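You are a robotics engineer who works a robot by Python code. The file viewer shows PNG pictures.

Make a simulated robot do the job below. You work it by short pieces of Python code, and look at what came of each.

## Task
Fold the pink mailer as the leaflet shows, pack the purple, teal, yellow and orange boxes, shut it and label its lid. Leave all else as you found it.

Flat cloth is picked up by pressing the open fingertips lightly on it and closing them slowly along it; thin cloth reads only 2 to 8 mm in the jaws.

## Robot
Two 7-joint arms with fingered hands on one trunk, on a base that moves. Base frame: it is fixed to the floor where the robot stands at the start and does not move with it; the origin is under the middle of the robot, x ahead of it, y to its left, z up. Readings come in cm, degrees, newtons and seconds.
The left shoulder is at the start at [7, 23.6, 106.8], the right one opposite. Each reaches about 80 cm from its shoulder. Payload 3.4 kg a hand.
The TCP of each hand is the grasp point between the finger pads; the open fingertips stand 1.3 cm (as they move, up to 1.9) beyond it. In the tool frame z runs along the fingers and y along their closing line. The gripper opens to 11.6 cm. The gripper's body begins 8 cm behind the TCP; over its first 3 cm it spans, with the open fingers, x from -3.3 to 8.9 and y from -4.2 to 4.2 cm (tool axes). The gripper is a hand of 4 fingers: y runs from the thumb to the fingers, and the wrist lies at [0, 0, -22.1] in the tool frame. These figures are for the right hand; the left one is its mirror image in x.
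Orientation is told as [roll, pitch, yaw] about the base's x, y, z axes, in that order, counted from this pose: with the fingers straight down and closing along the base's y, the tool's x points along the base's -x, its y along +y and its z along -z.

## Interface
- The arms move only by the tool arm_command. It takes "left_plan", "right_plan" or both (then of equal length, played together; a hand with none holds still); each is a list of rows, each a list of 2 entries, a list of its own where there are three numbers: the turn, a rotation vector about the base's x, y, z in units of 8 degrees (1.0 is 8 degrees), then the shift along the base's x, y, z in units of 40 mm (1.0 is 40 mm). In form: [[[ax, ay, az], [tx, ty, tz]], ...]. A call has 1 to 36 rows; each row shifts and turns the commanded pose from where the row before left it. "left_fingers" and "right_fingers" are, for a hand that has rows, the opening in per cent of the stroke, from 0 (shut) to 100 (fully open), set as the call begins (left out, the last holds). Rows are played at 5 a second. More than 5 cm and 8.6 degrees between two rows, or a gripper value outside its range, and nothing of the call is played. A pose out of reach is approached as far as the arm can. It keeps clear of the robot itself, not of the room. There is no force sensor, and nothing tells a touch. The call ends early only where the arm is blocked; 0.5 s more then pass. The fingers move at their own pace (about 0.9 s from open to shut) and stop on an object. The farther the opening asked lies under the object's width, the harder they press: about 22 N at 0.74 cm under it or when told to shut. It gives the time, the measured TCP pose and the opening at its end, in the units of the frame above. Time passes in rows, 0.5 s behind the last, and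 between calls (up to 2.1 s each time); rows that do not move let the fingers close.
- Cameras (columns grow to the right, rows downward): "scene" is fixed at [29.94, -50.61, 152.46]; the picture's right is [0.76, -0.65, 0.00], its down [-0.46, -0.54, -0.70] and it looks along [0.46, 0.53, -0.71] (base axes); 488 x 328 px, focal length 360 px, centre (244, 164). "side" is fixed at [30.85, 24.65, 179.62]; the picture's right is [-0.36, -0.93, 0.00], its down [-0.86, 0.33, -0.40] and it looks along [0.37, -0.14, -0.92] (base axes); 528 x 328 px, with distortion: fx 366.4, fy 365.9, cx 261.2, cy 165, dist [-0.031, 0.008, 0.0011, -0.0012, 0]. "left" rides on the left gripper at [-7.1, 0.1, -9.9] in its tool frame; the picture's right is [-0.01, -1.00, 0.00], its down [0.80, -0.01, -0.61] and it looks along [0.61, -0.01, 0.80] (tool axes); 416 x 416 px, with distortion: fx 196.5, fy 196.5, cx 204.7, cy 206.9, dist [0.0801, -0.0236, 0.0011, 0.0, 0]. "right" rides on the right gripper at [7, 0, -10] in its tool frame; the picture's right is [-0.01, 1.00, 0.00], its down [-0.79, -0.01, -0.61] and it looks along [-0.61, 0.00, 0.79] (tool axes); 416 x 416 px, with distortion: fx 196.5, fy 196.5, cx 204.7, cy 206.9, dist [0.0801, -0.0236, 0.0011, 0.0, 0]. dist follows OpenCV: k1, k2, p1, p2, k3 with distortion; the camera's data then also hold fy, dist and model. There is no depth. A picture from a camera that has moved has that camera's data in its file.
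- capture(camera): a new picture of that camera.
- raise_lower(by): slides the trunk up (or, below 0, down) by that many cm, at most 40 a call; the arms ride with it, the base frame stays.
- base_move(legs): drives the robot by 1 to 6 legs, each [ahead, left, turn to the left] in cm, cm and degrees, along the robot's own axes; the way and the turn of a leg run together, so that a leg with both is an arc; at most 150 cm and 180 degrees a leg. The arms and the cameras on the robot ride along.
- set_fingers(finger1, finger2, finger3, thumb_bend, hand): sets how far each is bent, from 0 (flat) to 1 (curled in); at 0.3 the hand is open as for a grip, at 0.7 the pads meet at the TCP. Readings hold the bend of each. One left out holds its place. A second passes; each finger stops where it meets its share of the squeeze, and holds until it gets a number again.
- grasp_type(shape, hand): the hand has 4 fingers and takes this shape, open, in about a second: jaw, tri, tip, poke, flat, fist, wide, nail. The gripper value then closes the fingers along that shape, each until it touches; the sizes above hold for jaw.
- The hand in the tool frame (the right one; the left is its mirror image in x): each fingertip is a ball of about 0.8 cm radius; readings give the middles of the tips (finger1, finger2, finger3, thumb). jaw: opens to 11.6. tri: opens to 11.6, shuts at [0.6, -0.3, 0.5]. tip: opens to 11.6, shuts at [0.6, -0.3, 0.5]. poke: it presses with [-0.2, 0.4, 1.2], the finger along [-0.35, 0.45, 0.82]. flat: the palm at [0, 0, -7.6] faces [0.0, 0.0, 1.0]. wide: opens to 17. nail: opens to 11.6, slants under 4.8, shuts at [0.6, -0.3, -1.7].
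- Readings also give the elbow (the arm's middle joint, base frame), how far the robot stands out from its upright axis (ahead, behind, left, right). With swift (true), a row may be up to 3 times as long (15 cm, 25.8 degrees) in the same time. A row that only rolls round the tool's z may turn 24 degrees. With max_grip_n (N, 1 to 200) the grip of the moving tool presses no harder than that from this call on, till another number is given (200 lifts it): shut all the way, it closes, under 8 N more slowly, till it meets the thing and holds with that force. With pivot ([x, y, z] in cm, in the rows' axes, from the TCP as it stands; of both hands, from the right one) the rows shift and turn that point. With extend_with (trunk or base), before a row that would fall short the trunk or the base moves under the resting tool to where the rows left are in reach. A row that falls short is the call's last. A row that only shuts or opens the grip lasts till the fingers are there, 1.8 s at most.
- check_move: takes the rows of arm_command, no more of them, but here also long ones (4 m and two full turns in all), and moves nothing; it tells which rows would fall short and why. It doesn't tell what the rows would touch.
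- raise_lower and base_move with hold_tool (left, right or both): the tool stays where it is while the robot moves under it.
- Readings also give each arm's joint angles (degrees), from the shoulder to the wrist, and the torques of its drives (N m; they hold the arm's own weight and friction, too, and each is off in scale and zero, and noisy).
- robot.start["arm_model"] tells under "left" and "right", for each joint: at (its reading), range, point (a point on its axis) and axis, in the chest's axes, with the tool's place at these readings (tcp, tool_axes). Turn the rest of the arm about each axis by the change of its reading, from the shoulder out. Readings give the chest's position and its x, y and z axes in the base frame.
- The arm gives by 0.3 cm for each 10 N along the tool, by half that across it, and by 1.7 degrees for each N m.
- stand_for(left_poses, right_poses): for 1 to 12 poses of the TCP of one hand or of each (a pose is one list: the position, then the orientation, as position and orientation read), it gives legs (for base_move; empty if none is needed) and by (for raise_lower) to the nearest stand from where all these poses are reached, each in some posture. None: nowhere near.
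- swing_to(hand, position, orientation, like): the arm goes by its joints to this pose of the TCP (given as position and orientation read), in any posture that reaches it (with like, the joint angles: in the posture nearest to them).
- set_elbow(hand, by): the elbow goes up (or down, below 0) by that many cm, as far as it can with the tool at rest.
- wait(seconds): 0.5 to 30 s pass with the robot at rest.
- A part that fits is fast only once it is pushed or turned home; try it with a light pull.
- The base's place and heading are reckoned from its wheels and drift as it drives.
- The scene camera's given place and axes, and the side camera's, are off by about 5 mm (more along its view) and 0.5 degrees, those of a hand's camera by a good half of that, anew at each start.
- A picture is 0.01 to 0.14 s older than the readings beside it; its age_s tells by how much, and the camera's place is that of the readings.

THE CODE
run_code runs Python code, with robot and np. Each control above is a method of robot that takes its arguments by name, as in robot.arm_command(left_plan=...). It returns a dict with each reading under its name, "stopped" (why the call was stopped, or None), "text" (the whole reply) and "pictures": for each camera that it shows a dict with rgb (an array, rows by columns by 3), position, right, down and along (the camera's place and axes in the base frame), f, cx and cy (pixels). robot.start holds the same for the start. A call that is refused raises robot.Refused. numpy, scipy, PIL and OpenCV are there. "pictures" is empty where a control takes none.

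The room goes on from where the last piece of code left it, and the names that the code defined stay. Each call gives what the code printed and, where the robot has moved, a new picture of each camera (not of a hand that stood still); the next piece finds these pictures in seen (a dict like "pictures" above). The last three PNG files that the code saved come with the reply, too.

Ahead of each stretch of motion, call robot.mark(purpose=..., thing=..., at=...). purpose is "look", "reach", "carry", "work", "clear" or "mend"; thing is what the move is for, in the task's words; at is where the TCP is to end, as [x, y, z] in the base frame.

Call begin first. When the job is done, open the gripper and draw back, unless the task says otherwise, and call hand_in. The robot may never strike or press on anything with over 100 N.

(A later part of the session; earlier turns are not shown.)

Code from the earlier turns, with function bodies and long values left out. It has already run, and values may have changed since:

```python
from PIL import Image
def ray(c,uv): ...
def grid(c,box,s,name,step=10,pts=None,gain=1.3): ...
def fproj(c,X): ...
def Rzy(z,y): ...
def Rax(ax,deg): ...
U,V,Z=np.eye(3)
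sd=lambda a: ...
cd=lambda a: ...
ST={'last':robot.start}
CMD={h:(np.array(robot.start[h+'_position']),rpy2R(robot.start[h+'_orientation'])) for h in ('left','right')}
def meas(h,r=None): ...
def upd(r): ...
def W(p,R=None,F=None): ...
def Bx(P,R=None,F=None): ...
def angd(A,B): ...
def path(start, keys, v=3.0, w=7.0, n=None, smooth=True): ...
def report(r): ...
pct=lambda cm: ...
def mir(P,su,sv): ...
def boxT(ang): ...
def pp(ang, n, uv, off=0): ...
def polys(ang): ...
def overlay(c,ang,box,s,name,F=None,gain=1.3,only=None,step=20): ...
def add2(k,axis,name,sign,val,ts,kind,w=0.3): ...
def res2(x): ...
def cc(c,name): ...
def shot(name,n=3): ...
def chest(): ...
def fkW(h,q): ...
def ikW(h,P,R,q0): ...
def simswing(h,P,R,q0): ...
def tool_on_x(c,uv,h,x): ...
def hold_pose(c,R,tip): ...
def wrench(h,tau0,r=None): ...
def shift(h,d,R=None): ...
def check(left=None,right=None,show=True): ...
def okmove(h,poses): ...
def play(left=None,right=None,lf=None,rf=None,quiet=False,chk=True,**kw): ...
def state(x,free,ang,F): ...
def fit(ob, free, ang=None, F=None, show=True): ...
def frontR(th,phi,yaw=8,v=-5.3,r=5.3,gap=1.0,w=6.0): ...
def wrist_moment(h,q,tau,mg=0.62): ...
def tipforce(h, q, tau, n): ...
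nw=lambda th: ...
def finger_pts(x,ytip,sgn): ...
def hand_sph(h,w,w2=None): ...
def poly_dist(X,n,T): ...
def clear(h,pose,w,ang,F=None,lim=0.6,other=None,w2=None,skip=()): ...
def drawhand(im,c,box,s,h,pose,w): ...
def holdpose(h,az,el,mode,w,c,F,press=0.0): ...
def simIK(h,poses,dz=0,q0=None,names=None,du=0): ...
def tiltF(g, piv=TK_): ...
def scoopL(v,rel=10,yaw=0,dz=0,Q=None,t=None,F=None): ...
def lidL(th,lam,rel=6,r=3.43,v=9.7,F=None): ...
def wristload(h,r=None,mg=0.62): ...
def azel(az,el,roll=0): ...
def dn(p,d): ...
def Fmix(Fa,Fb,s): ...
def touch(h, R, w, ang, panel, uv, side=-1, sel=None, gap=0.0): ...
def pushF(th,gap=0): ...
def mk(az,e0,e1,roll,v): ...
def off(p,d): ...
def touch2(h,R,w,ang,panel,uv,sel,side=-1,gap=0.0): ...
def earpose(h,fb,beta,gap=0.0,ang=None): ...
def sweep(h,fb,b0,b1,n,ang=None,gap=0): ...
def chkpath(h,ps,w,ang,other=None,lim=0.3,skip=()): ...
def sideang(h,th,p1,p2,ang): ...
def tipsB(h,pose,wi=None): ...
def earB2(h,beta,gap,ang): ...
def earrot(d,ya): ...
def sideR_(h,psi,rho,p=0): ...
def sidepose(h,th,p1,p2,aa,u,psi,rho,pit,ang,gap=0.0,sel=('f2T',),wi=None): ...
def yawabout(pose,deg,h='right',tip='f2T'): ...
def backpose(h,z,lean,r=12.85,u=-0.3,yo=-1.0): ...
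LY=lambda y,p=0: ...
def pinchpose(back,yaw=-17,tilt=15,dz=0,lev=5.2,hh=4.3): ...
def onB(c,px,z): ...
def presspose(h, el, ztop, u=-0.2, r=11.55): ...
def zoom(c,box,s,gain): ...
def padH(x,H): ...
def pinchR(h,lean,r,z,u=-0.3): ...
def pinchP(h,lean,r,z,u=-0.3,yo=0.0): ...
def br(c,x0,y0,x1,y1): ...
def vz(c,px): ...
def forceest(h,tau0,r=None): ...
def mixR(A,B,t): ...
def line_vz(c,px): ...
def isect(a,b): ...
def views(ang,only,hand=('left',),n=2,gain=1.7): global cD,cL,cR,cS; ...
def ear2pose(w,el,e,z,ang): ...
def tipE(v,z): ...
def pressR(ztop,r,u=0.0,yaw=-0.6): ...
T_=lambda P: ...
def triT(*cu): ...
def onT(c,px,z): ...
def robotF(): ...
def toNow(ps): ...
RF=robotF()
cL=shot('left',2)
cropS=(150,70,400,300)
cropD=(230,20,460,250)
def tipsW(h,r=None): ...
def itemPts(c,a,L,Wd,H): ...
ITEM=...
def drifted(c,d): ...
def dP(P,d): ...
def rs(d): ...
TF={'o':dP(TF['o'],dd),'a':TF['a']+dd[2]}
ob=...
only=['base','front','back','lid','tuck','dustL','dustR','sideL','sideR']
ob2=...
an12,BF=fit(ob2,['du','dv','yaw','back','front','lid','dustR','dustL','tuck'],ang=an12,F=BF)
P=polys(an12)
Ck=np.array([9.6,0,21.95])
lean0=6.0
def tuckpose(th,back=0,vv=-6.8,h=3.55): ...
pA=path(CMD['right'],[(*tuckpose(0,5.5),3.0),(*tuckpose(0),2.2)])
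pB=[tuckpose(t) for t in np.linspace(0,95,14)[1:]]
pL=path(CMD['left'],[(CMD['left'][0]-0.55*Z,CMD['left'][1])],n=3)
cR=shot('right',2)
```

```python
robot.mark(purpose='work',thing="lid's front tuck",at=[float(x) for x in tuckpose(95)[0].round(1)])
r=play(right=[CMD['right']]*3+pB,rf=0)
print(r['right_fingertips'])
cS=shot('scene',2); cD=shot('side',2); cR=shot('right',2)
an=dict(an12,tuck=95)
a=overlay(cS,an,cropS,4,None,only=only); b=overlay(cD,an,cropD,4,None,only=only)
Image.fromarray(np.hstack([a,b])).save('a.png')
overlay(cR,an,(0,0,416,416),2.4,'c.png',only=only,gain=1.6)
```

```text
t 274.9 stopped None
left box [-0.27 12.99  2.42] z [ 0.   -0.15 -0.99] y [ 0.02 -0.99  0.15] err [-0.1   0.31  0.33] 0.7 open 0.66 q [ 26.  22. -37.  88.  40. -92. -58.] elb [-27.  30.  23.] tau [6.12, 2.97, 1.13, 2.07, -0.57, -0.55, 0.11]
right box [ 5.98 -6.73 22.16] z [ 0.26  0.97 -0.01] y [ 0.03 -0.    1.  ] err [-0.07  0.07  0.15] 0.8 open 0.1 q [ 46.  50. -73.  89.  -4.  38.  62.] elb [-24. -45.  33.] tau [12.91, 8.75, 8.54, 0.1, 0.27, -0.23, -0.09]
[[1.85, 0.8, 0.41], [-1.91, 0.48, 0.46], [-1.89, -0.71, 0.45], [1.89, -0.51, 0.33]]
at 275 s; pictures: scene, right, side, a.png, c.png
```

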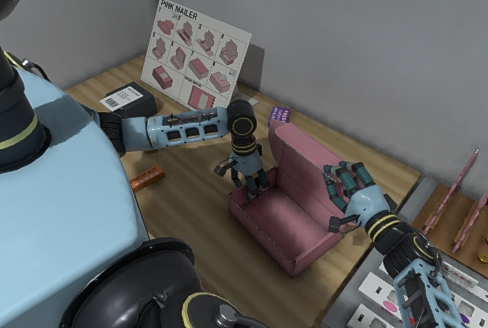

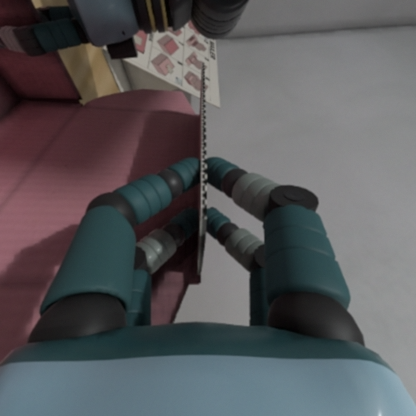

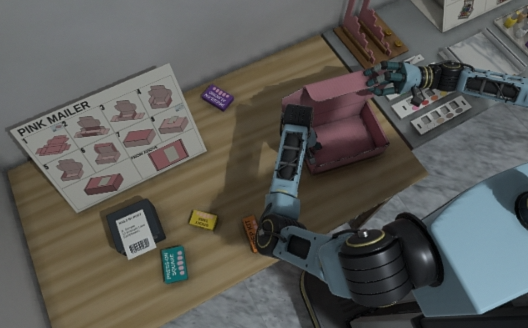

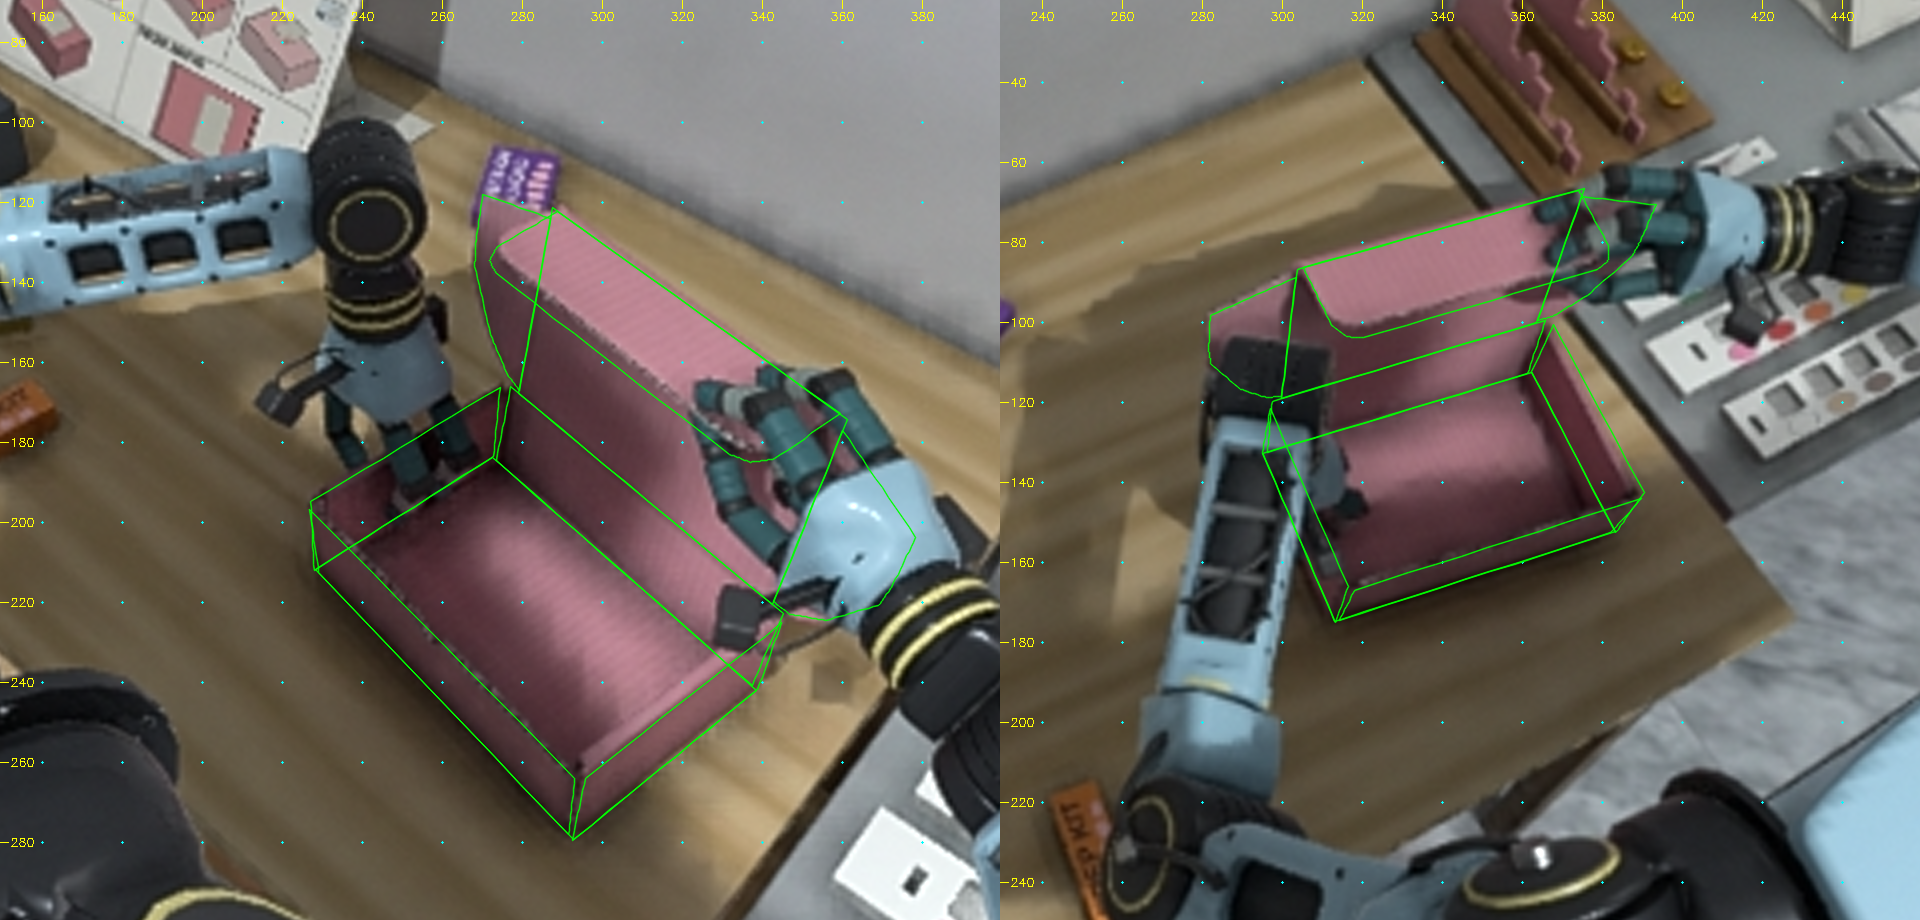

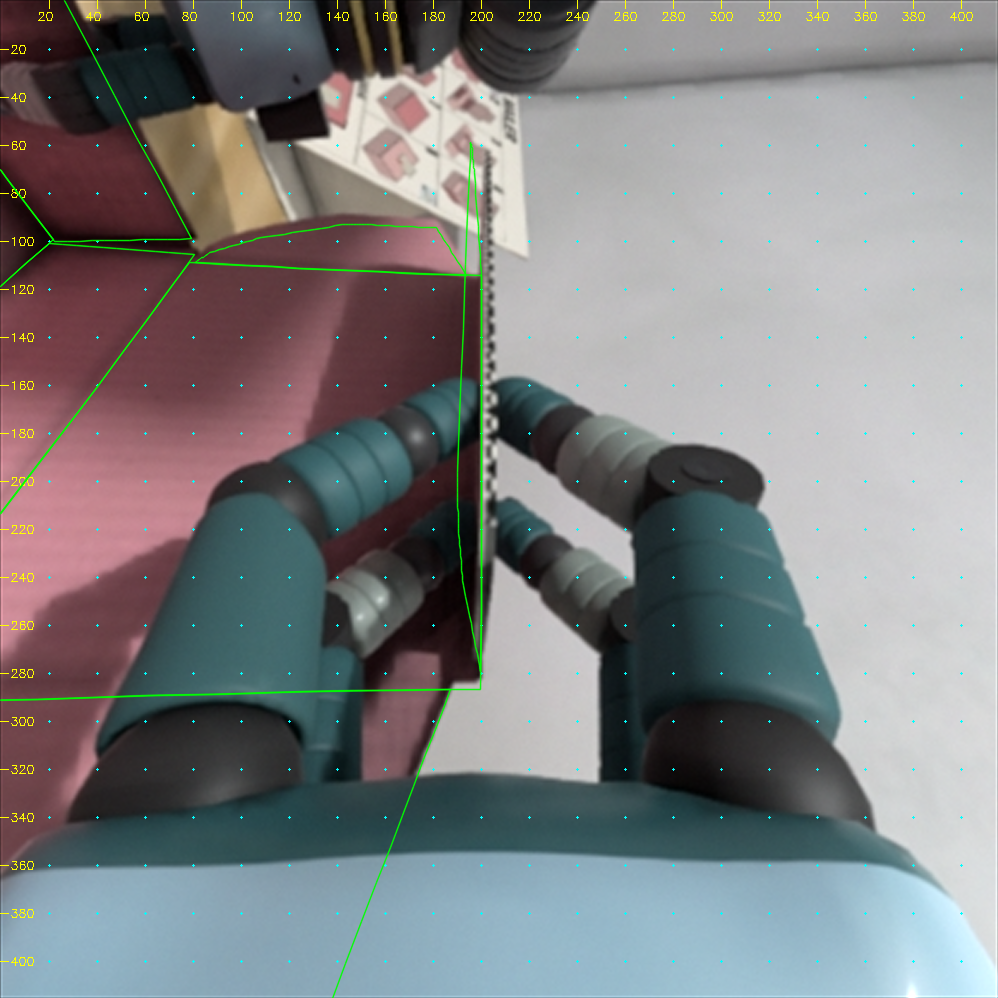

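```python
print(robot.start['arm_model']['left']['range'],robot.start['arm_model']['right']['range'])
def flapR(lam,side=-1):
    # tool pinching a dust flap from above, lid upright, flap unfolded; side=-1 right, +1 left
    z=np.array([0,-side*sd(lam),-cd(lam)]); return Rzy(z,-U)
Rk=flapR(33); print(Rk.round(2), flapR(33,1).round(2))
p95=tuckpose(95); b95=Bx(*p95)
k1=W(b95[0]+[-0.3,0,1.0]-0.3*b95[1][:,2],b95[1]); k2=W(b95[0]+[-0.3,0,1.6]-7.5*b95[1][:,2],b95[1])
park=W([8,-22,33.5],Rk)
pR1=path(CMD['right'],[(*k1,0.4),(*k2,2.5)]); pR2=path(k2,[park])
print(len(pR1),len(pR2),okmove('right',pR1+pR2))
chkpath('right',pR1,6.5,dict(an12,tuck=58),lim=0.6,skip=('tuck',)); chkpath('right',pR2,6.5,dict(an12,tuck=36),lim=1.0)
simIK('right',[k2,park,W([9,-14.3,15.5],Rk)])
def purplepose(az=20,el=48,dz=0,tip=(43.2,20.25,0.95),back=0):
    R=azel(az,el,-90); t=np.array([1.9,0,0.5])   # lower row, left hand
    return W(np.array(tip)+[0,0,dz]-R@t-back*R[:,2],R,F=TF)
pp=purplepose(); print(Bx(*pp,F=TF)[0],Bx(*pp,F=TF)[1].round(2))
bL=Bx(*CMD['left']); l1=W(bL[0]-9*bL[1][:,2],bL[1])
for az in (12,20,27):
  for sgn in(1,-1):
    pre=purplepose(az,dz=22)
    mid=(W([14,24,20],F=TF),Rax(Z,sgn*90)@CMD['left'][1])
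    print('az',az,sgn); q=simIK('left',[l1,mid,pre]); simIK('left',[purplepose(az,dz=4),purplepose(az)],dz=-18,q0=q)
```

```text
[[-66.0, 170.0], [-23.0, 147.0], [-147.0, 147.0], [2.0, 144.0], [-164.0, 164.0], [-115.0, 115.0], [-172.0, 172.0]] [[-66.0, 170.0], [-23.0, 147.0], [-147.0, 147.0], [2.0, 144.0], [-164.0, 164.0], [-115.0, 115.0], [-172.0, 172.0]]
[[ 0.   -1.    0.  ]
 [-0.84 -0.    0.54]
 [-0.54  0.   -0.84]] [[ 0.   -1.    0.  ]
 [-0.84  0.   -0.54]
 [ 0.54  0.   -0.84]]
6 16 ok
  row 0 [ 6.   -6.84 22.4 ] {'lid': ('f3T', 0.5)}
right 0 err 0.0 0.0 q [ 40.  62. -66.  93.  -4.  46.  64.] elb [-24. -49.  35.] wr [  3. -40.  24.]
right 1 err 0.0 0.0 q [ 96.  54. -88.  80. -59.  82.  28.] elb [-16. -47.  48.] wr [ 13. -41.  52.]
right 2 err 0.0 0.0 q [ 70.  42. -81.  75. -73.  65.  26.] elb [-13. -44.  39.] wr [ 15. -33.  34.]
[44.21 20.62  2.59] [[-0.7  -0.34  0.63]
 [-0.25  0.94  0.23]
 [-0.67 -0.   -0.74]]
az 12 1
left 0 err 0.0 0.0 q [ 66.  43. -83.  97.  77. -77. -38.] elb [-3. 36. 37.] wr [14. 11. 33.]
left 1 err 0.0 0.0 q [ 78.  72. -83. 113.  79. -81.  41.] elb [-11.  45.  44.] wr [11. 24. 42.]
left 2 err 0.0 0.0 q [ 65.  16. -31.  45.  14. -66. 121.] elb [ 0. 25. 37.] wr [30. 17. 41.]
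left 0 err 0.0 0.0 q [ 62.   8. -12.  45.  -1. -67. 114.] elb [ 0. 22. 18.] wr [30. 17. 23.]
left 1 err 0.0 0.0 q [ 60.   6.  -8.  41.  -5. -61. 113.] elb [-0. 21. 16.] wr [30. 17. 19.]
az 12 -1
left 0 err 0.0 0.0 q [ 66.  43. -83.  97.  77. -77. -38.] elb [-3. 36. 37.] wr [14. 11. 33.]
left 1 err 0.0 0.0 q [  89.   61.  -96.   97.   93.  -90. -145.] elb [-7. 42. 45.] wr [17. 24. 42.]
left 2 err 14.3 14.3 q [ 101.   22. -132.   48.   87.  -40. -171.] elb [ 1. 27. 49.] wr [29. 17. 41.]
left 0 err 14.3 14.3 q [ 101.   22. -132.   48.   87.  -40. -171.] elb [ 1. 27. 31.] wr [29. 17. 23.]
left 1 err 13.5 13.8 q [  97.   20. -135.   45.   87.  -36. -171.] elb [ 2. 26. 29.] wr [29. 17. 19.]
az 20 1
left 0 err 0.0 0.0 q [ 66.  43. -83.  97.  77. -77. -38.] elb [-3. 36. 37.] wr [14. 11. 33.]
left 1 err 0.0 0.0 q [ 78.  72. -83. 113.  79. -81.  41.] elb [-11.  45.  44.] wr [11. 24. 42.]
left 2 err 0.0 0.0 q [ 65.   8. -17.  39.  -4. -67. 125.] elb [ 1. 21. 37.] wr [30. 16. 41.]
left 0 err 0.0 0.0 q [ 64.   3.  -5.  39. -14. -67. 120.] elb [ 0. 20. 19.] wr [30. 16. 23.]
left 1 err 0.0 0.0 q [ 63.   2.  -3.  35. -17. -61. 122.] elb [ 0. 19. 18.] wr [30. 16. 19.]
az 20 -1
left 0 err 0.0 0.0 q [ 66.  43. -83.  97.  77. -77. -38.] elb [-3. 36. 37.] wr [14. 11. 33.]
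left 1 err 0.0 0.0 q [  89.   61.  -96.   97.   93.  -90. -145.] elb [-7. 42. 45.] wr [17. 24. 42.]
left 2 err 12.0 12.0 q [  99.   18. -131.   43.   86.  -46. -171.] elb [ 2. 25. 48.] wr [30. 16. 41.]
left 0 err 12.0 12.0 q [  99.   18. -131.   43.   86.  -46. -171.] elb [ 2. 25. 30.] wr [30. 16. 23.]
left 1 err 11.4 11.7 q [  95.   16. -133.   39.   85.  -42. -171.] elb [ 2. 24. 28.] wr [30. 16. 19.]
az 27 1
left 0 err 0.0 0.0 q [ 66.  43. -83.  97.  77. -77. -38.] elb [-3. 36. 37.] wr [14. 11. 33.]
left 1 err 0.0 0.0 q [ 78.  72. -83. 113.  79. -81.  41.] elb [-11.  45.  44.] wr [11. 24. 42.]
left 2 err 0.0 0.0 q [ 69.   3. -10.  31. -16. -67. 131.] elb [ 1. 19. 39.] wr [31. 14. 41.]
left 0 err 0.0 0.0 q [ 69.  -0.  -0.  31. -25. -66. 128.] elb [ 1. 18. 21.] wr [31. 14. 23.]
left 1 err 0.0 0.0 q [ 68.  -1.   4.  25. -30. -59. 131.] elb [ 1. 18. 20.] wr [31. 14. 19.]
az 27 -1
left 0 err 0.0 0.0 q [ 66.  43. -83.  97.  77. -77. -38.] elb [-3. 36. 37.] wr [14. 11. 33.]
left 1 err 0.0 0.0 q [  89.   61.  -96.   97.   93.  -90. -145.] elb [-7. 42. 45.] wr [17. 24. 42.]
left 2 err 10.8 10.8 q [  97.   14. -129.   36.   84.  -51. -171.] elb [ 2. 23. 47.] wr [31. 14. 41.]
left 0 err 10.8 10.8 q [  97.   14. -129.   36.   84.  -51. -171.] elb [ 2. 23. 29.] wr [31. 14. 23.]
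left 1 err 10.5 10.6 q [  91.   13. -129.   31.   83.  -48. -171.] elb [ 2. 22. 27.] wr [30. 14. 19.]
at 275 s; pictures: scene, side
```

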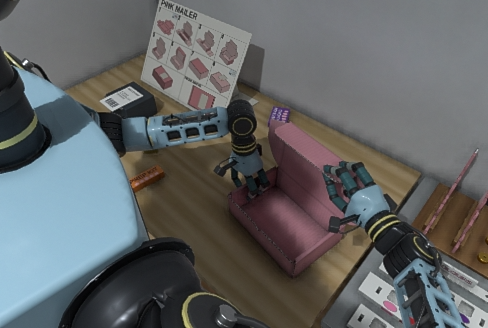

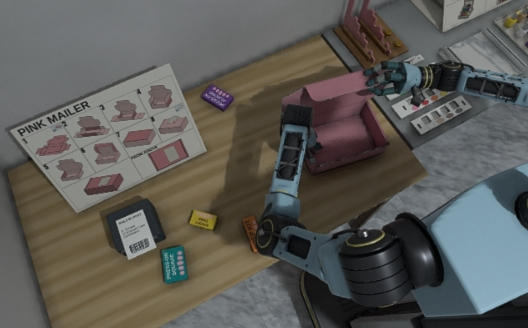

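```python
robot.mark(purpose='clear',thing="lid's front tuck",at=[float(x) for x in park[0].round(1)])
pR=path(CMD['right'],[(*k1,0.4),(*k2,2.5),(*park,3.0)],w=8.0)
chkpath('right',pR[6:],6.5,dict(an12,tuck=36),lim=1.0)
nR=8
r=play(right=pR[:nR],rf=pct(6.5)); restR=pR[nR:]; print(len(restR))
cS=shot('scene',2); cD=shot('side',2); cR=shot('right',2)
an=dict(an12,tuck=36)
a=overlay(cS,an,cropS,4,None,only=only); b=overlay(cD,an,cropD,4,None,only=only)
Image.fromarray(np.hstack([a,b])).save('a.png')
overlay(cR,an,(0,0,416,416),2.4,'c.png',only=only,gain=1.6)
```

```text
t 278.0 stopped None
left box [-0.26 12.96  2.43] z [ 0.   -0.15 -0.99] y [ 0.02 -0.99  0.15] err [-0.09  0.28  0.34] 0.6 open 0.62 q [ 26.  23. -37.  88.  40. -92. -58.] elb [-27.  31.  23.] tau [5.81, 1.51, 1.2, 2.26, -0.27, 0.08, 0.14]
right box [  3.96 -16.38  24.48] z [ 0.12  0.99 -0.11] y [-0.19  0.13  0.97] err [ 0.05 -0.15  0.05] 0.5 open 6.47 q [ 50.  63. -71.  88. -13.  56.  61.] elb [-26. -49.  37.] tau [14.28, 5.67, 8.77, 1.6, 0.54, 0.16, 0.04]
12
at 278 s; pictures: scene, right, side, a.png, c.png
```

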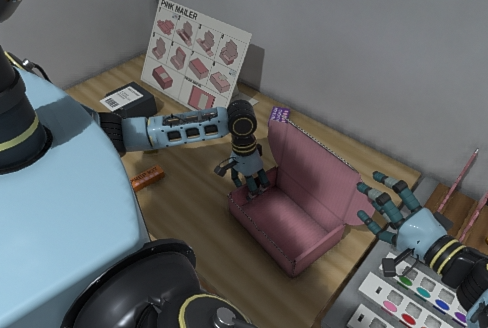

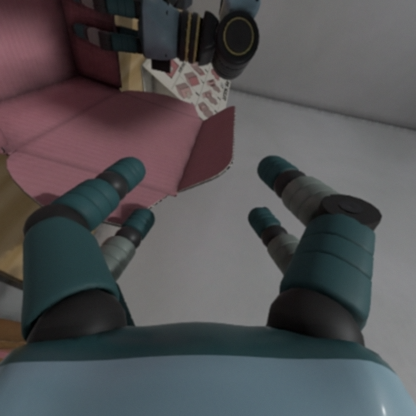

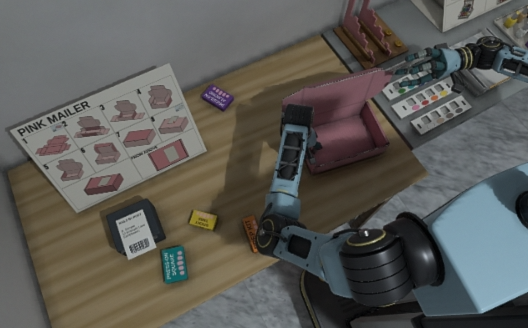

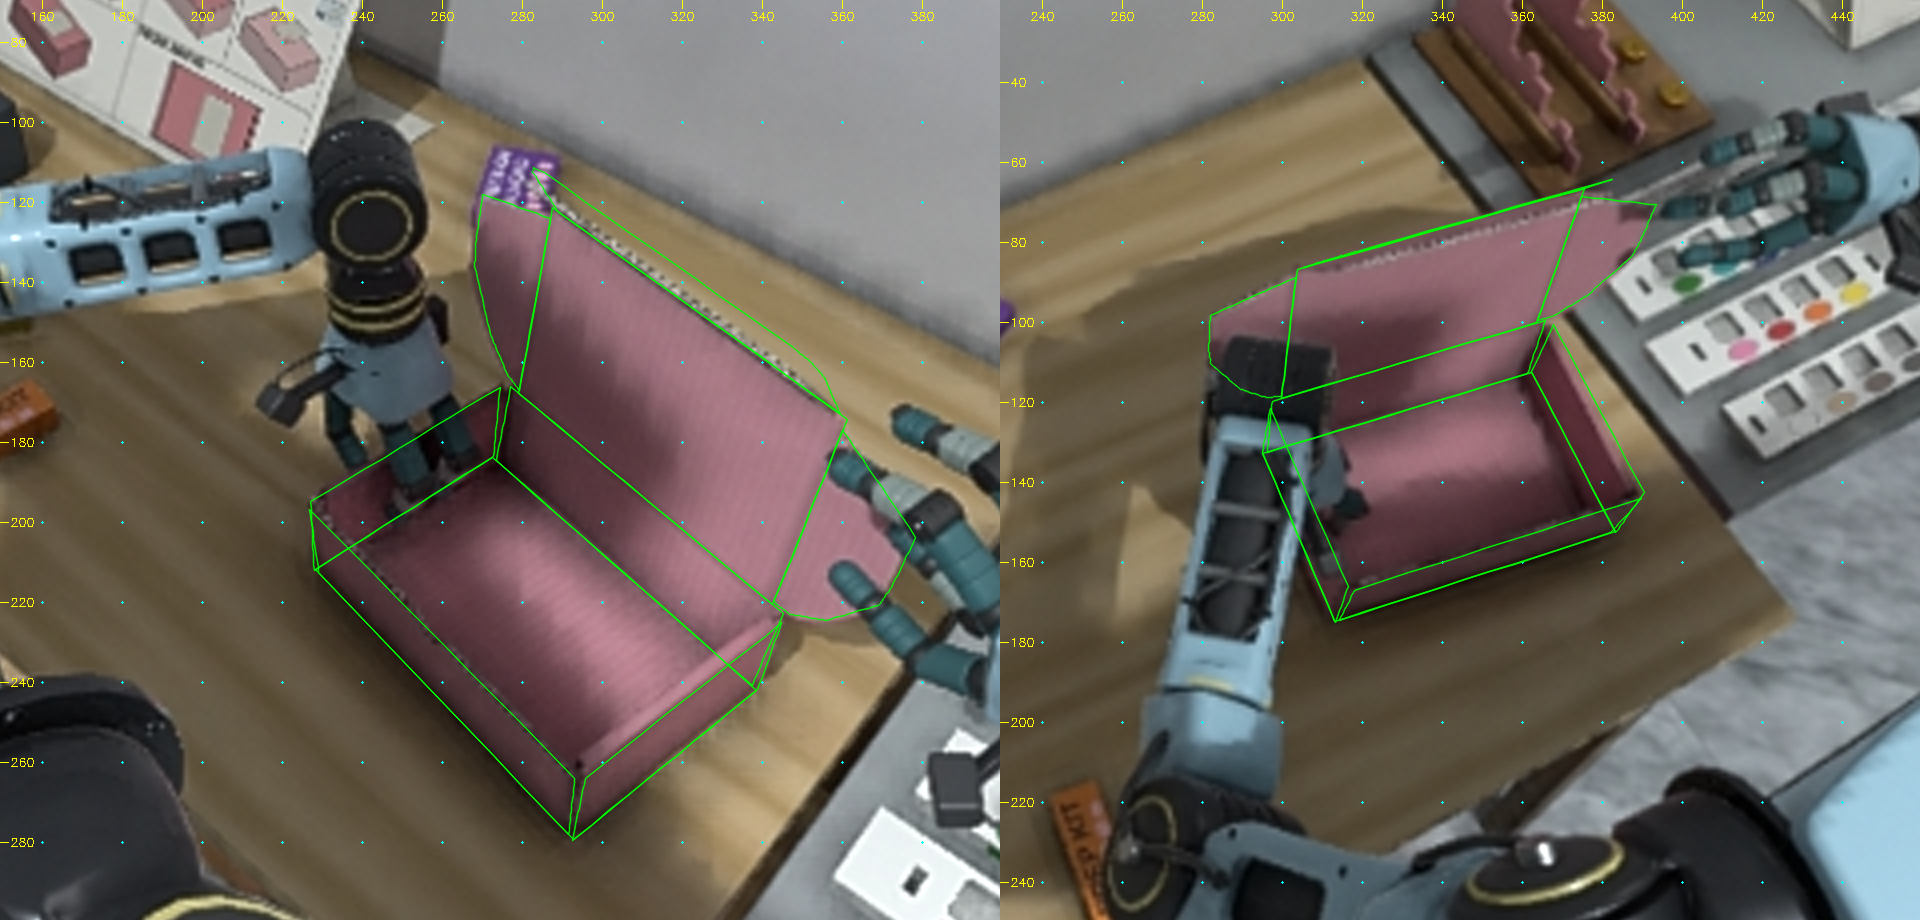

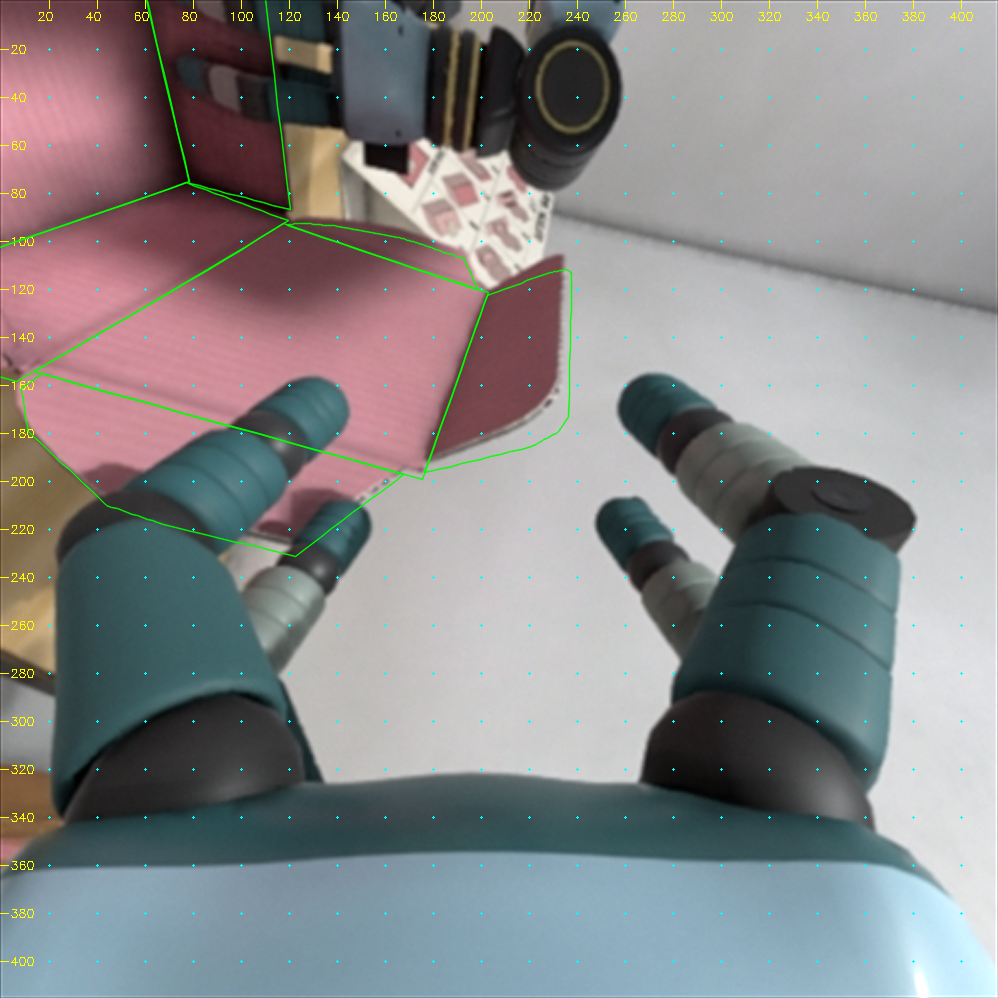

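```python
an12['tuck']=43
L0=CMD['left']; AZ=20
pre=purplepose(AZ,dz=22.5)
kA=(L0[0]+0.4*Z,L0[1],0.25); kB=(L0[0]+8.5*Z,L0[1],2.8)
mid=(W([17,25,19],F=TF),Rax(Z,95)@L0[1]); mid=(mid[0],mixR(mid[1],pre[1],0.12))
pL=path(L0,[kA,kB,mid,pre],v=3.5,w=8.0); print(len(pL))
chkpath('left',pL[2:],8.8,an12,lim=1.0)
print(okmove('left',pL[:36]))
simIK('left',pL[3::4]+[pL[-1]]);
```

```text
31
ok
left 0 err 0.0 0.0 q [ 64.  41. -82.  96.  74. -76. -37.] elb [-3. 35. 36.] wr [13. 10. 31.]
left 1 err 0.0 0.0 q [ 70.  50. -84. 104.  77. -75. -10.] elb [-4. 38. 39.] wr [12. 13. 36.]
left 2 err 0.0 0.0 q [ 69.  63. -80. 109.  77. -74.  14.] elb [-8. 43. 41.] wr [12. 20. 38.]
left 3 err 0.0 0.0 q [ 69.  71. -78. 109.  77. -74.  39.] elb [-11.  45.  42.] wr [12. 26. 40.]
left 4 err 0.0 0.0 q [ 70.  73. -76. 111.  73. -72.  70.] elb [-12.  46.  43.] wr [11. 26. 41.]
left 5 err 0.0 0.0 q [ 68.  66. -71. 105.  61. -70. 102.] elb [-9. 44. 42.] wr [14. 24. 41.]
left 6 err 0.0 0.0 q [ 58.  41. -49.  82.  37. -77. 121.] elb [-4. 36. 36.] wr [22. 20. 41.]
left 7 err 0.0 0.0 q [ 65.   6. -13.  41.  -7. -68. 123.] elb [ 1. 21. 37.] wr [30. 16. 42.]
at 278 s; pictures: scene, side
```

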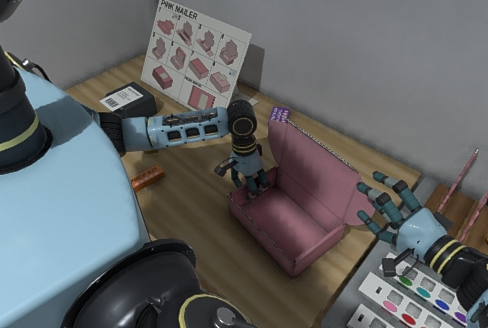

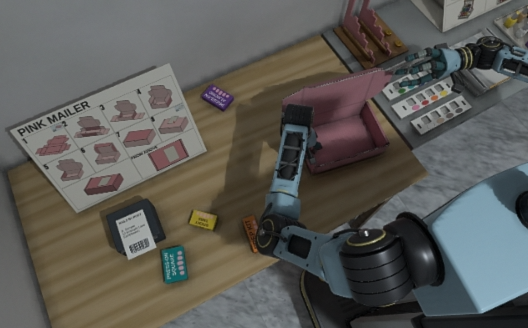

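```python
robot.mark(purpose='reach',thing='purple box',at=[float(x) for x in purplepose(AZ)[0].round(1)])
r=play(left=pL,right=restR,lf=pct(8.8))
cS=shot('scene',3); cD=shot('side',3); cL=shot('left',2); cR=shot('right',2)
a=overlay(cS,an12,cropS,4,None,only=only); b=overlay(cD,an12,cropD,4,None,only=only)
Image.fromarray(np.hstack([a,b])).save('a.png')
def itW(n): return np.array([W(p,F=TF) for p in itemPts(*ITEM[n])])
grid(cL,(0,0,416,416),2.4,'b.png',pts=fproj(cL,itW('purple')),gain=1.5,step=20)
print(r['trunk travel left (down, up)'],Bx(r['left_elbow'],F=TF),Bx(r['right_elbow'],F=TF))
```

```text
t 285.7 stopped None
left box [28.17 32.24 25.09] z [ 0.58  0.34 -0.74] y [-0.5   0.87  0.01] err [-0.09  0.46 -0.  ] 0.4 open 8.79 q [ 63.   8. -15.  44.  -5. -70. 123.] elb [-15.  25.  36.] tau [14.22, 0.25, 1.18, 6.22, -0.27, 0.65, 0.16]
right box [  8.12 -22.2   33.58] z [-0.    0.55 -0.84] y [-1.    0.01  0.01] err [ 0.12 -0.2   0.08] 0.6 open 6.47 q [ 87.  54. -74.  81. -65.  86.  31.] elb [-20. -46.  46.] tau [17.04, 0.71, 8.96, 0.44, 0.34, -0.11, -0.01]
[-72.6, 21.4] [ 0.41 21.55 36.  ] [-16.45 -47.74  45.76]
at 286 s; pictures: scene, right, left, side, a.png, b.png
```

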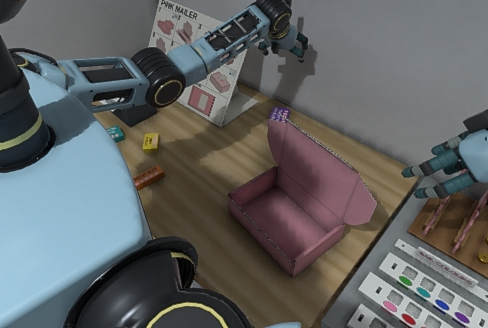

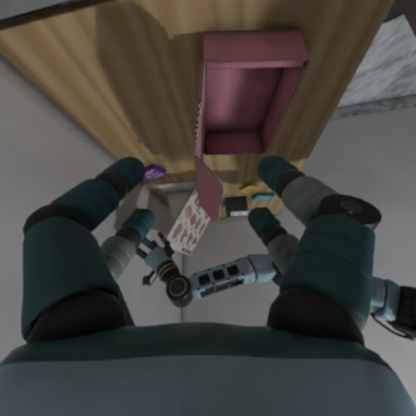

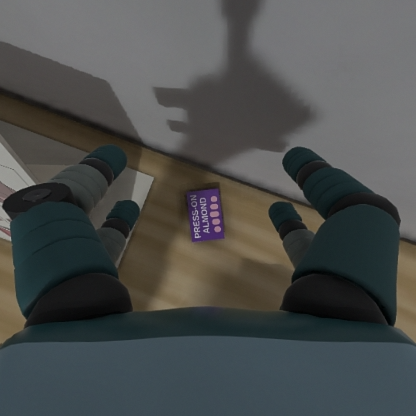

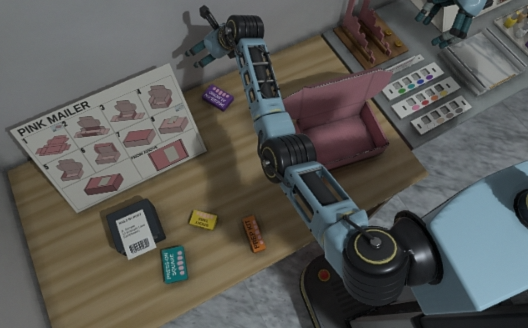

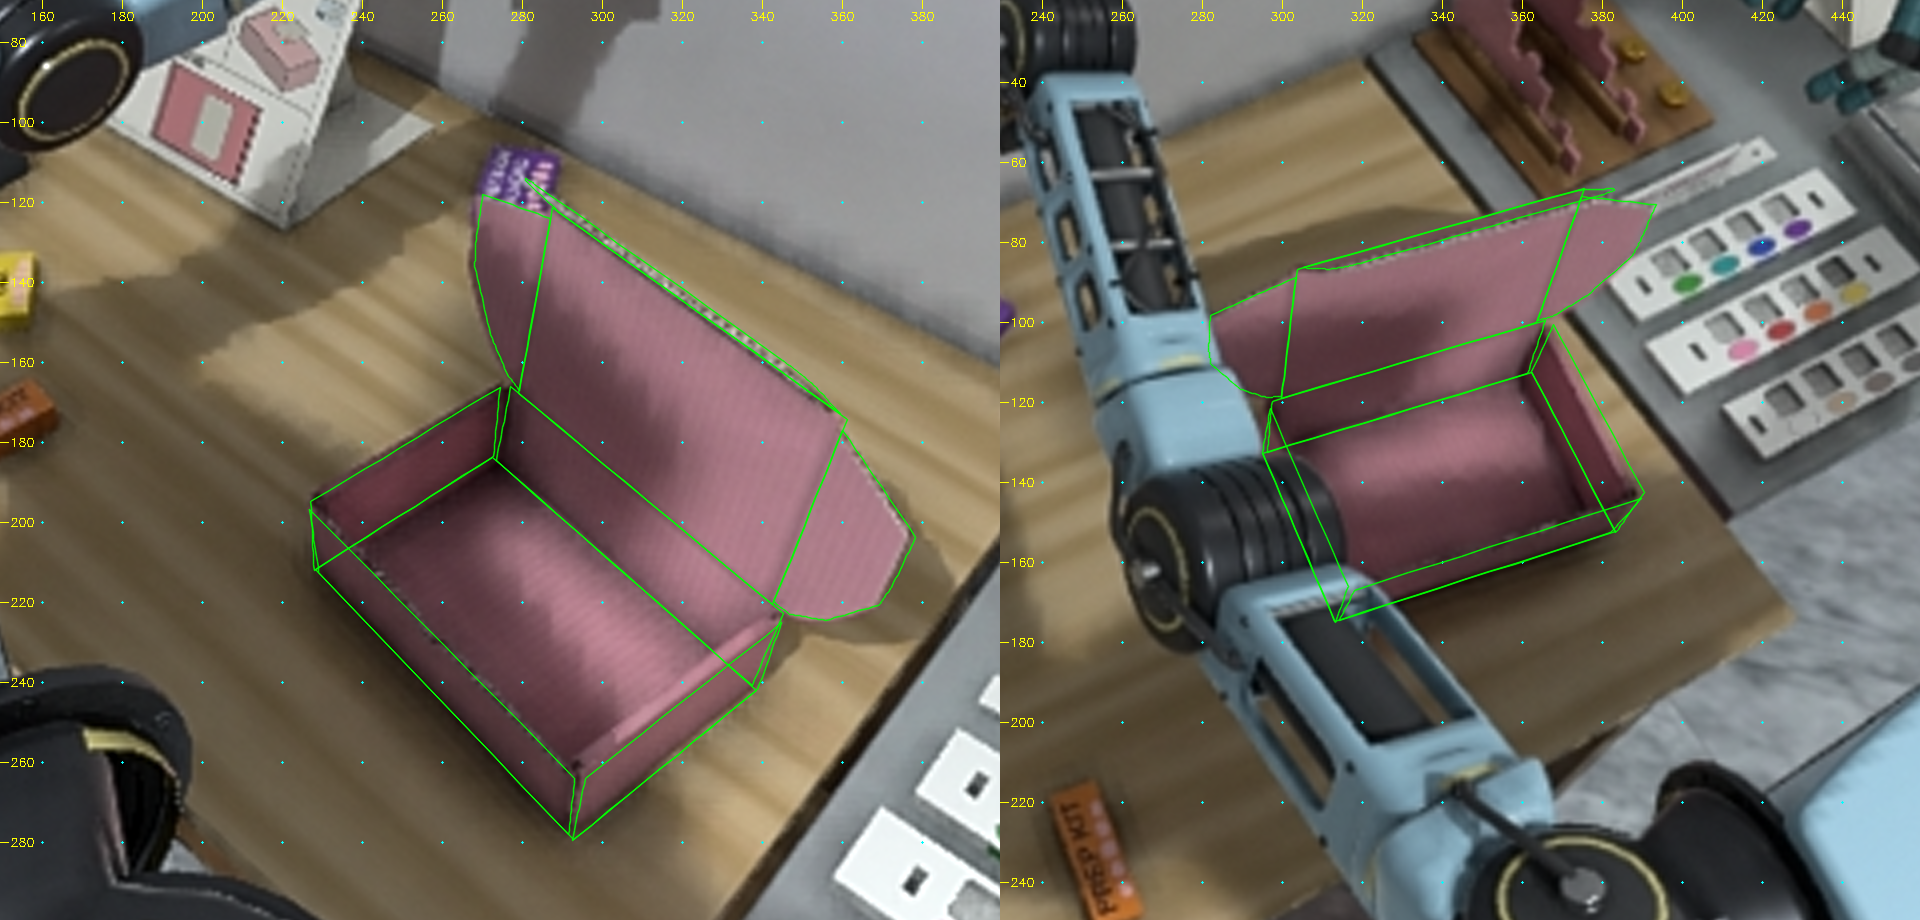

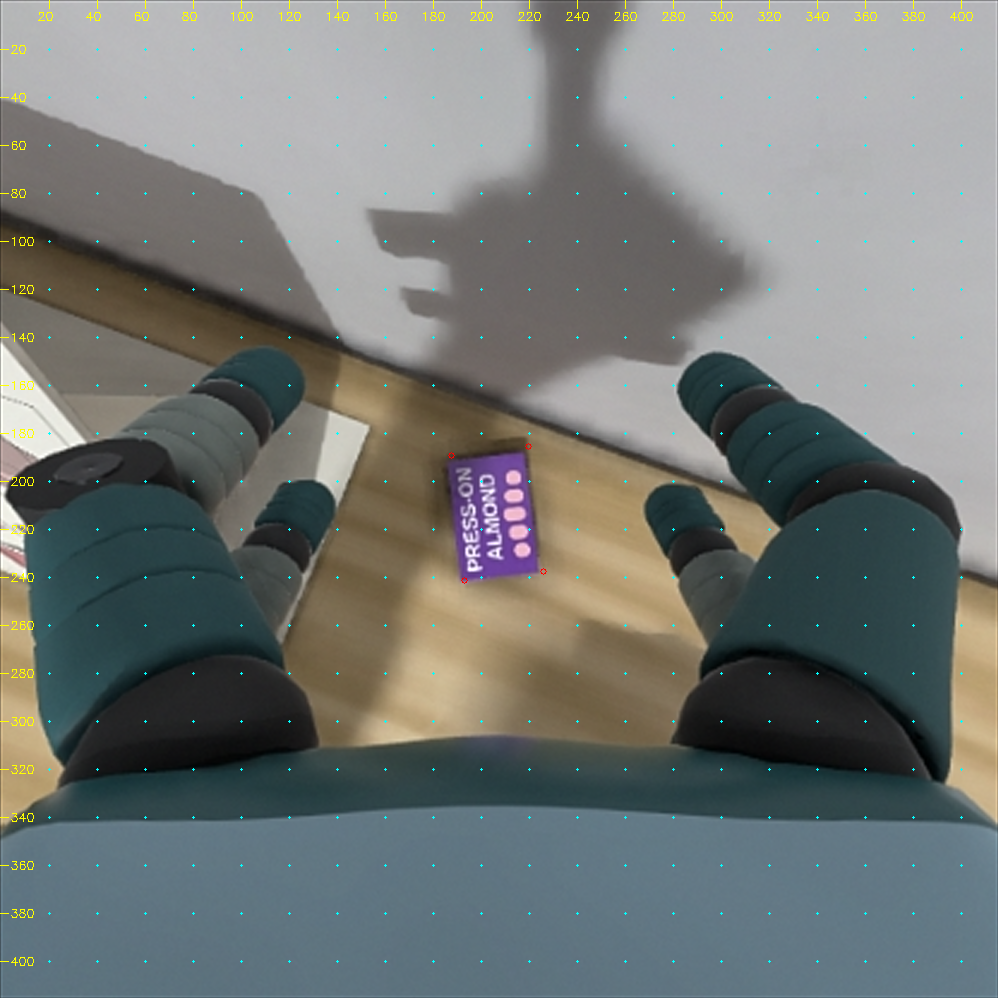

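```python
def trunk(by):
    r=robot.raise_lower(by=by); z0=ST['last']['chest position'][2]; upd(r); dz=r['chest position'][2]-z0
    print('stopped',r['stopped'],'dz',round(dz,2))
    for h in CMD: CMD[h]=(CMD[h][0]+by*Z,CMD[h][1])
    report(r); return r
r=trunk(-18)
cL=shot('left',2)
grid(cL,(100,100,320,320),4.5,'b.png',pts=fproj(cL,itW('purple')),gain=1.5,step=10)
```

```text
stopped None dz -17.78
t 288.5 stopped None
left box [28.13 32.21  7.2 ] z [ 0.58  0.34 -0.74] y [-0.5   0.87  0.01] err [-0.12  0.43  0.11] 0.4 open 8.79 q [ 63.   8. -16.  45.  -4. -70. 124.] elb [-15.  25.  18.] tau [13.55, 0.08, 0.52, 5.38, -0.3, 0.74, 0.18]
right box [  8.15 -22.28  15.82] z [-0.    0.55 -0.84] y [-1.    0.01  0.01] err [ 0.15 -0.28  0.32] 0.6 open 6.47 q [ 87.  54. -74.  81. -65.  86.  31.] elb [-19. -46.  28.] tau [16.6, 0.55, 8.59, 0.63, 0.3, -0.19, -0.03]
at 288 s; pictures: scene, right, left, side, b.png
```

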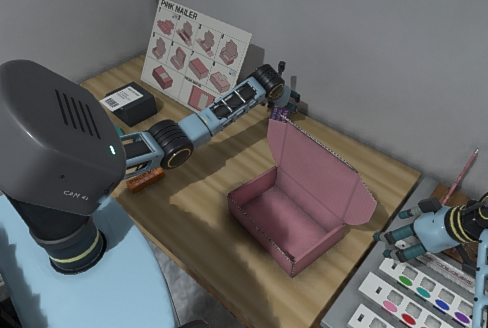

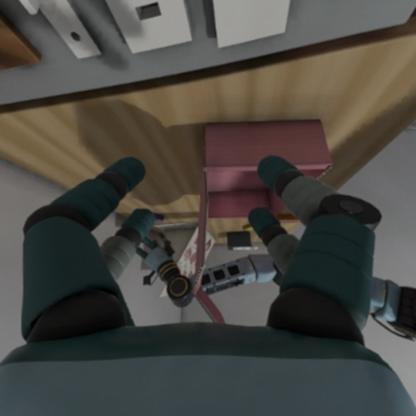

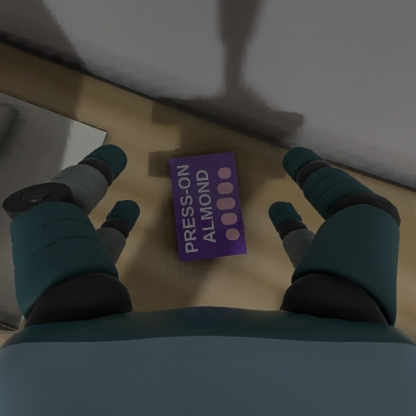

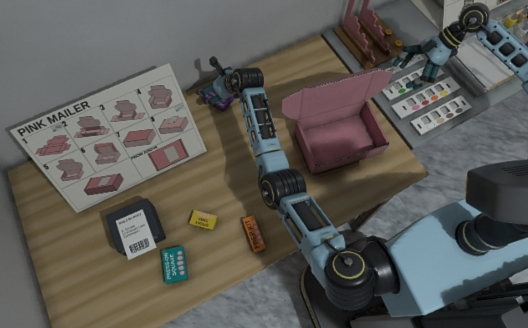

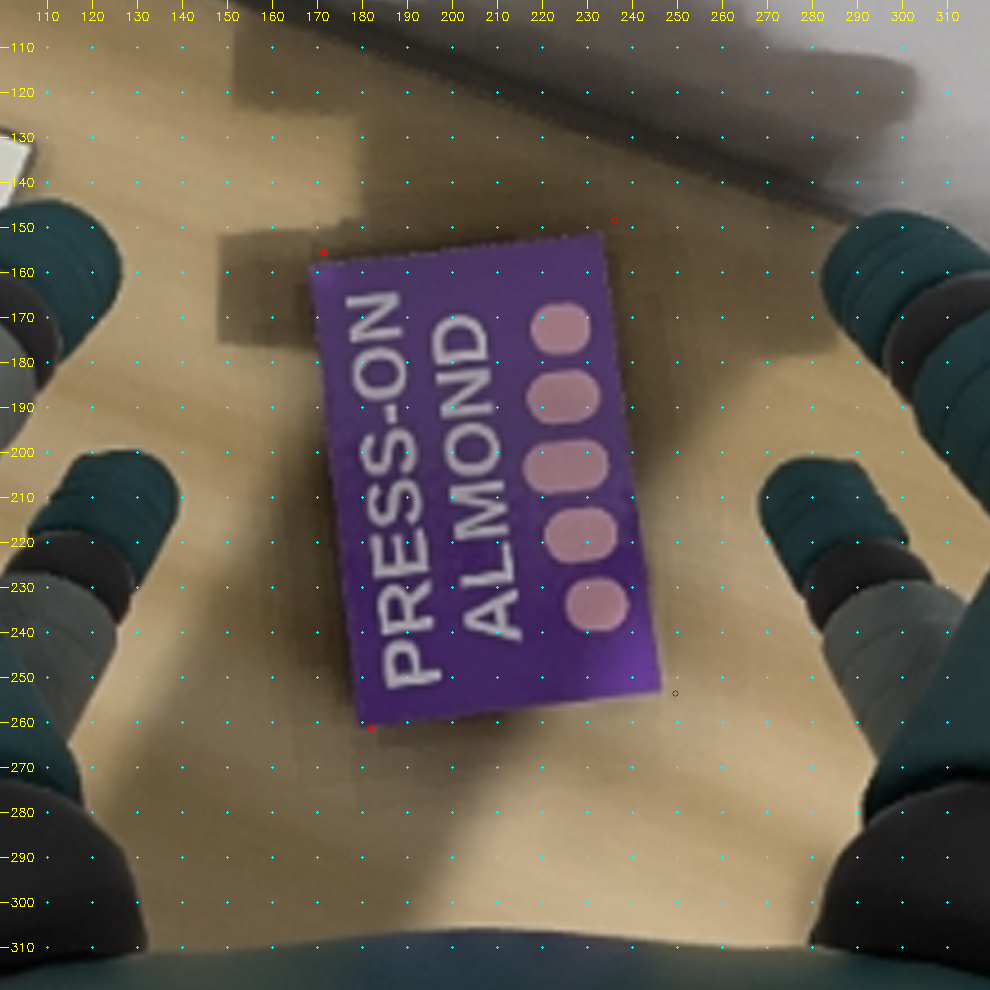

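```python
def rectfit(c,px,z,F=None):
    F=F or TF; d=ray(c,np.array(px,float)); o=c['position']; t=(F['o'][2]+z-o[2])/d[:,2]; P=Bx(o+d*t[:,None],F=F)[:,:2]
    e=[P[(i+1)%4]-P[i] for i in range(4)]; a=(e[0]-e[2])/2; b=(e[1]-e[3])/2
    if np.linalg.norm(a)<np.linalg.norm(b): a,b=b,a
    an=np.degrees(np.arctan2(a[1],a[0])); an=(an+90)%180-90
    return P.mean(0).round(2),round(an,1),round(np.linalg.norm(a),2),round(np.linalg.norm(b),2)
print(rectfit(cL,[(168.2,158.3),(233,150.8),(246.5,252.7),(178.8,261)],1.65))
c0=rectfit(cL,[(168.2,158.3),(233,150.8),(246.5,252.7),(178.8,261)],1.65)[0]
err=Bx(meas('left')[0],F=TF)-Bx(CMD['left'][0],F=TF); print(err)
for az,bk in((24,0.3),(24,0.6),(24,1.0),(26,0.6)):
    tip=np.r_[c0-bk*np.array([cd(26.9),sd(26.9)]),0.98]-np.r_[err[:2],0]
    g=purplepose(az,tip=tip); print(az,bk,okmove('left',path(CMD['left'],[g],v=2)))
    simIK('left',[g])
```

```text
(array([44.13, 21.03]), np.float64(27.1), np.float64(9.14), np.float64(5.9))
[-0.05  0.45  0.11]
24 0.3 ok
left 0 err 0.0 0.0 q [ 68.   1.  -1.  26. -23. -58. 128.] elb [ 1. 19. 20.] wr [31. 15. 19.]
24 0.6 ok
left 0 err 0.0 0.0 q [ 66.   1.  -1.  29. -22. -60. 127.] elb [ 1. 19. 19.] wr [31. 15. 19.]
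24 1.0 ok
left 0 err 0.0 0.0 q [ 64.   1.  -2.  33. -22. -62. 127.] elb [ 1. 19. 18.] wr [31. 15. 19.]
26 0.6 ok
left 0 err 0.0 0.0 q [ 68.   0.  -0.  26. -26. -59. 130.] elb [ 1. 18. 20.] wr [31. 14. 19.]
at 288 s; pictures: scene, side
```

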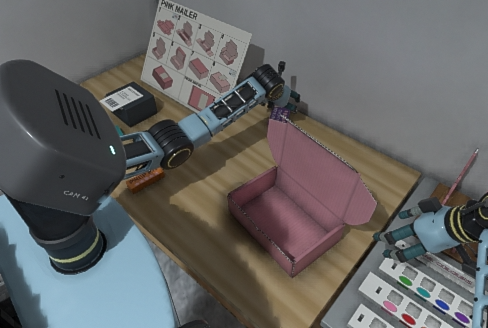

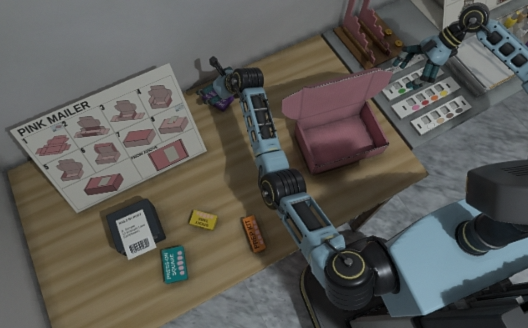

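```python
tip=np.r_[c0-0.4*np.array([cd(27),sd(27)]),0.88]-np.r_[err[:2],0]
gP=purplepose(24,tip=tip)
r=play(left=path(CMD['left'],[gP],v=1.6),quiet=True)
print(Bx(tipsW('left'),F=TF).round(2))
r=play(left=[CMD['left']]*2,lf=pct(4.8),max_grip_n=18)
print(r['left_fingertips'],Bx(tipsW('left'),F=TF).round(2))
cL=shot('left',2); grid(cL,(80,80,340,340),3.8,'b.png',gain=1.6,step=10)
```

```text
[[44.56 26.82  3.32]
 [42.08 25.65  0.84]
 [46.17 16.18  0.64]
 [48.85 17.29  3.31]]
t 291.6 stopped None
left box [29.03 32.66  2.45] z [ 0.55  0.38 -0.74] y [-0.56  0.83  0.01] err [ 0.22  0.57 -0.07] 0.5 open 4.99 q [ 68.   5. -17.  25.  -9. -59. 131.] elb [-14.  24.  20.] tau [13.82, -0.72, 0.06, 5.2, -0.2, 0.38, 0.06]
right box [  8.18 -22.2   15.56] z [-0.    0.55 -0.84] y [-1.    0.01  0.01] err [ 0.18 -0.2   0.06] 0.6 open 6.47 q [ 87.  54. -74.  81. -65.  86.  31.] elb [-20. -46.  28.] tau [17.24, -0.22, 9.02, 0.55, 0.33, -0.15, -0.01]
[[-1.86, 3.21, 0.54], [1.88, 3.53, 0.46], [1.91, -3.52, 0.45], [-1.88, -3.2, 0.43]] [[45.4  25.    3.31]
 [42.67 24.14  0.88]
 [45.54 17.7   0.81]
 [47.97 19.13  3.36]]
at 292 s; pictures: scene, left, side, b.png
```

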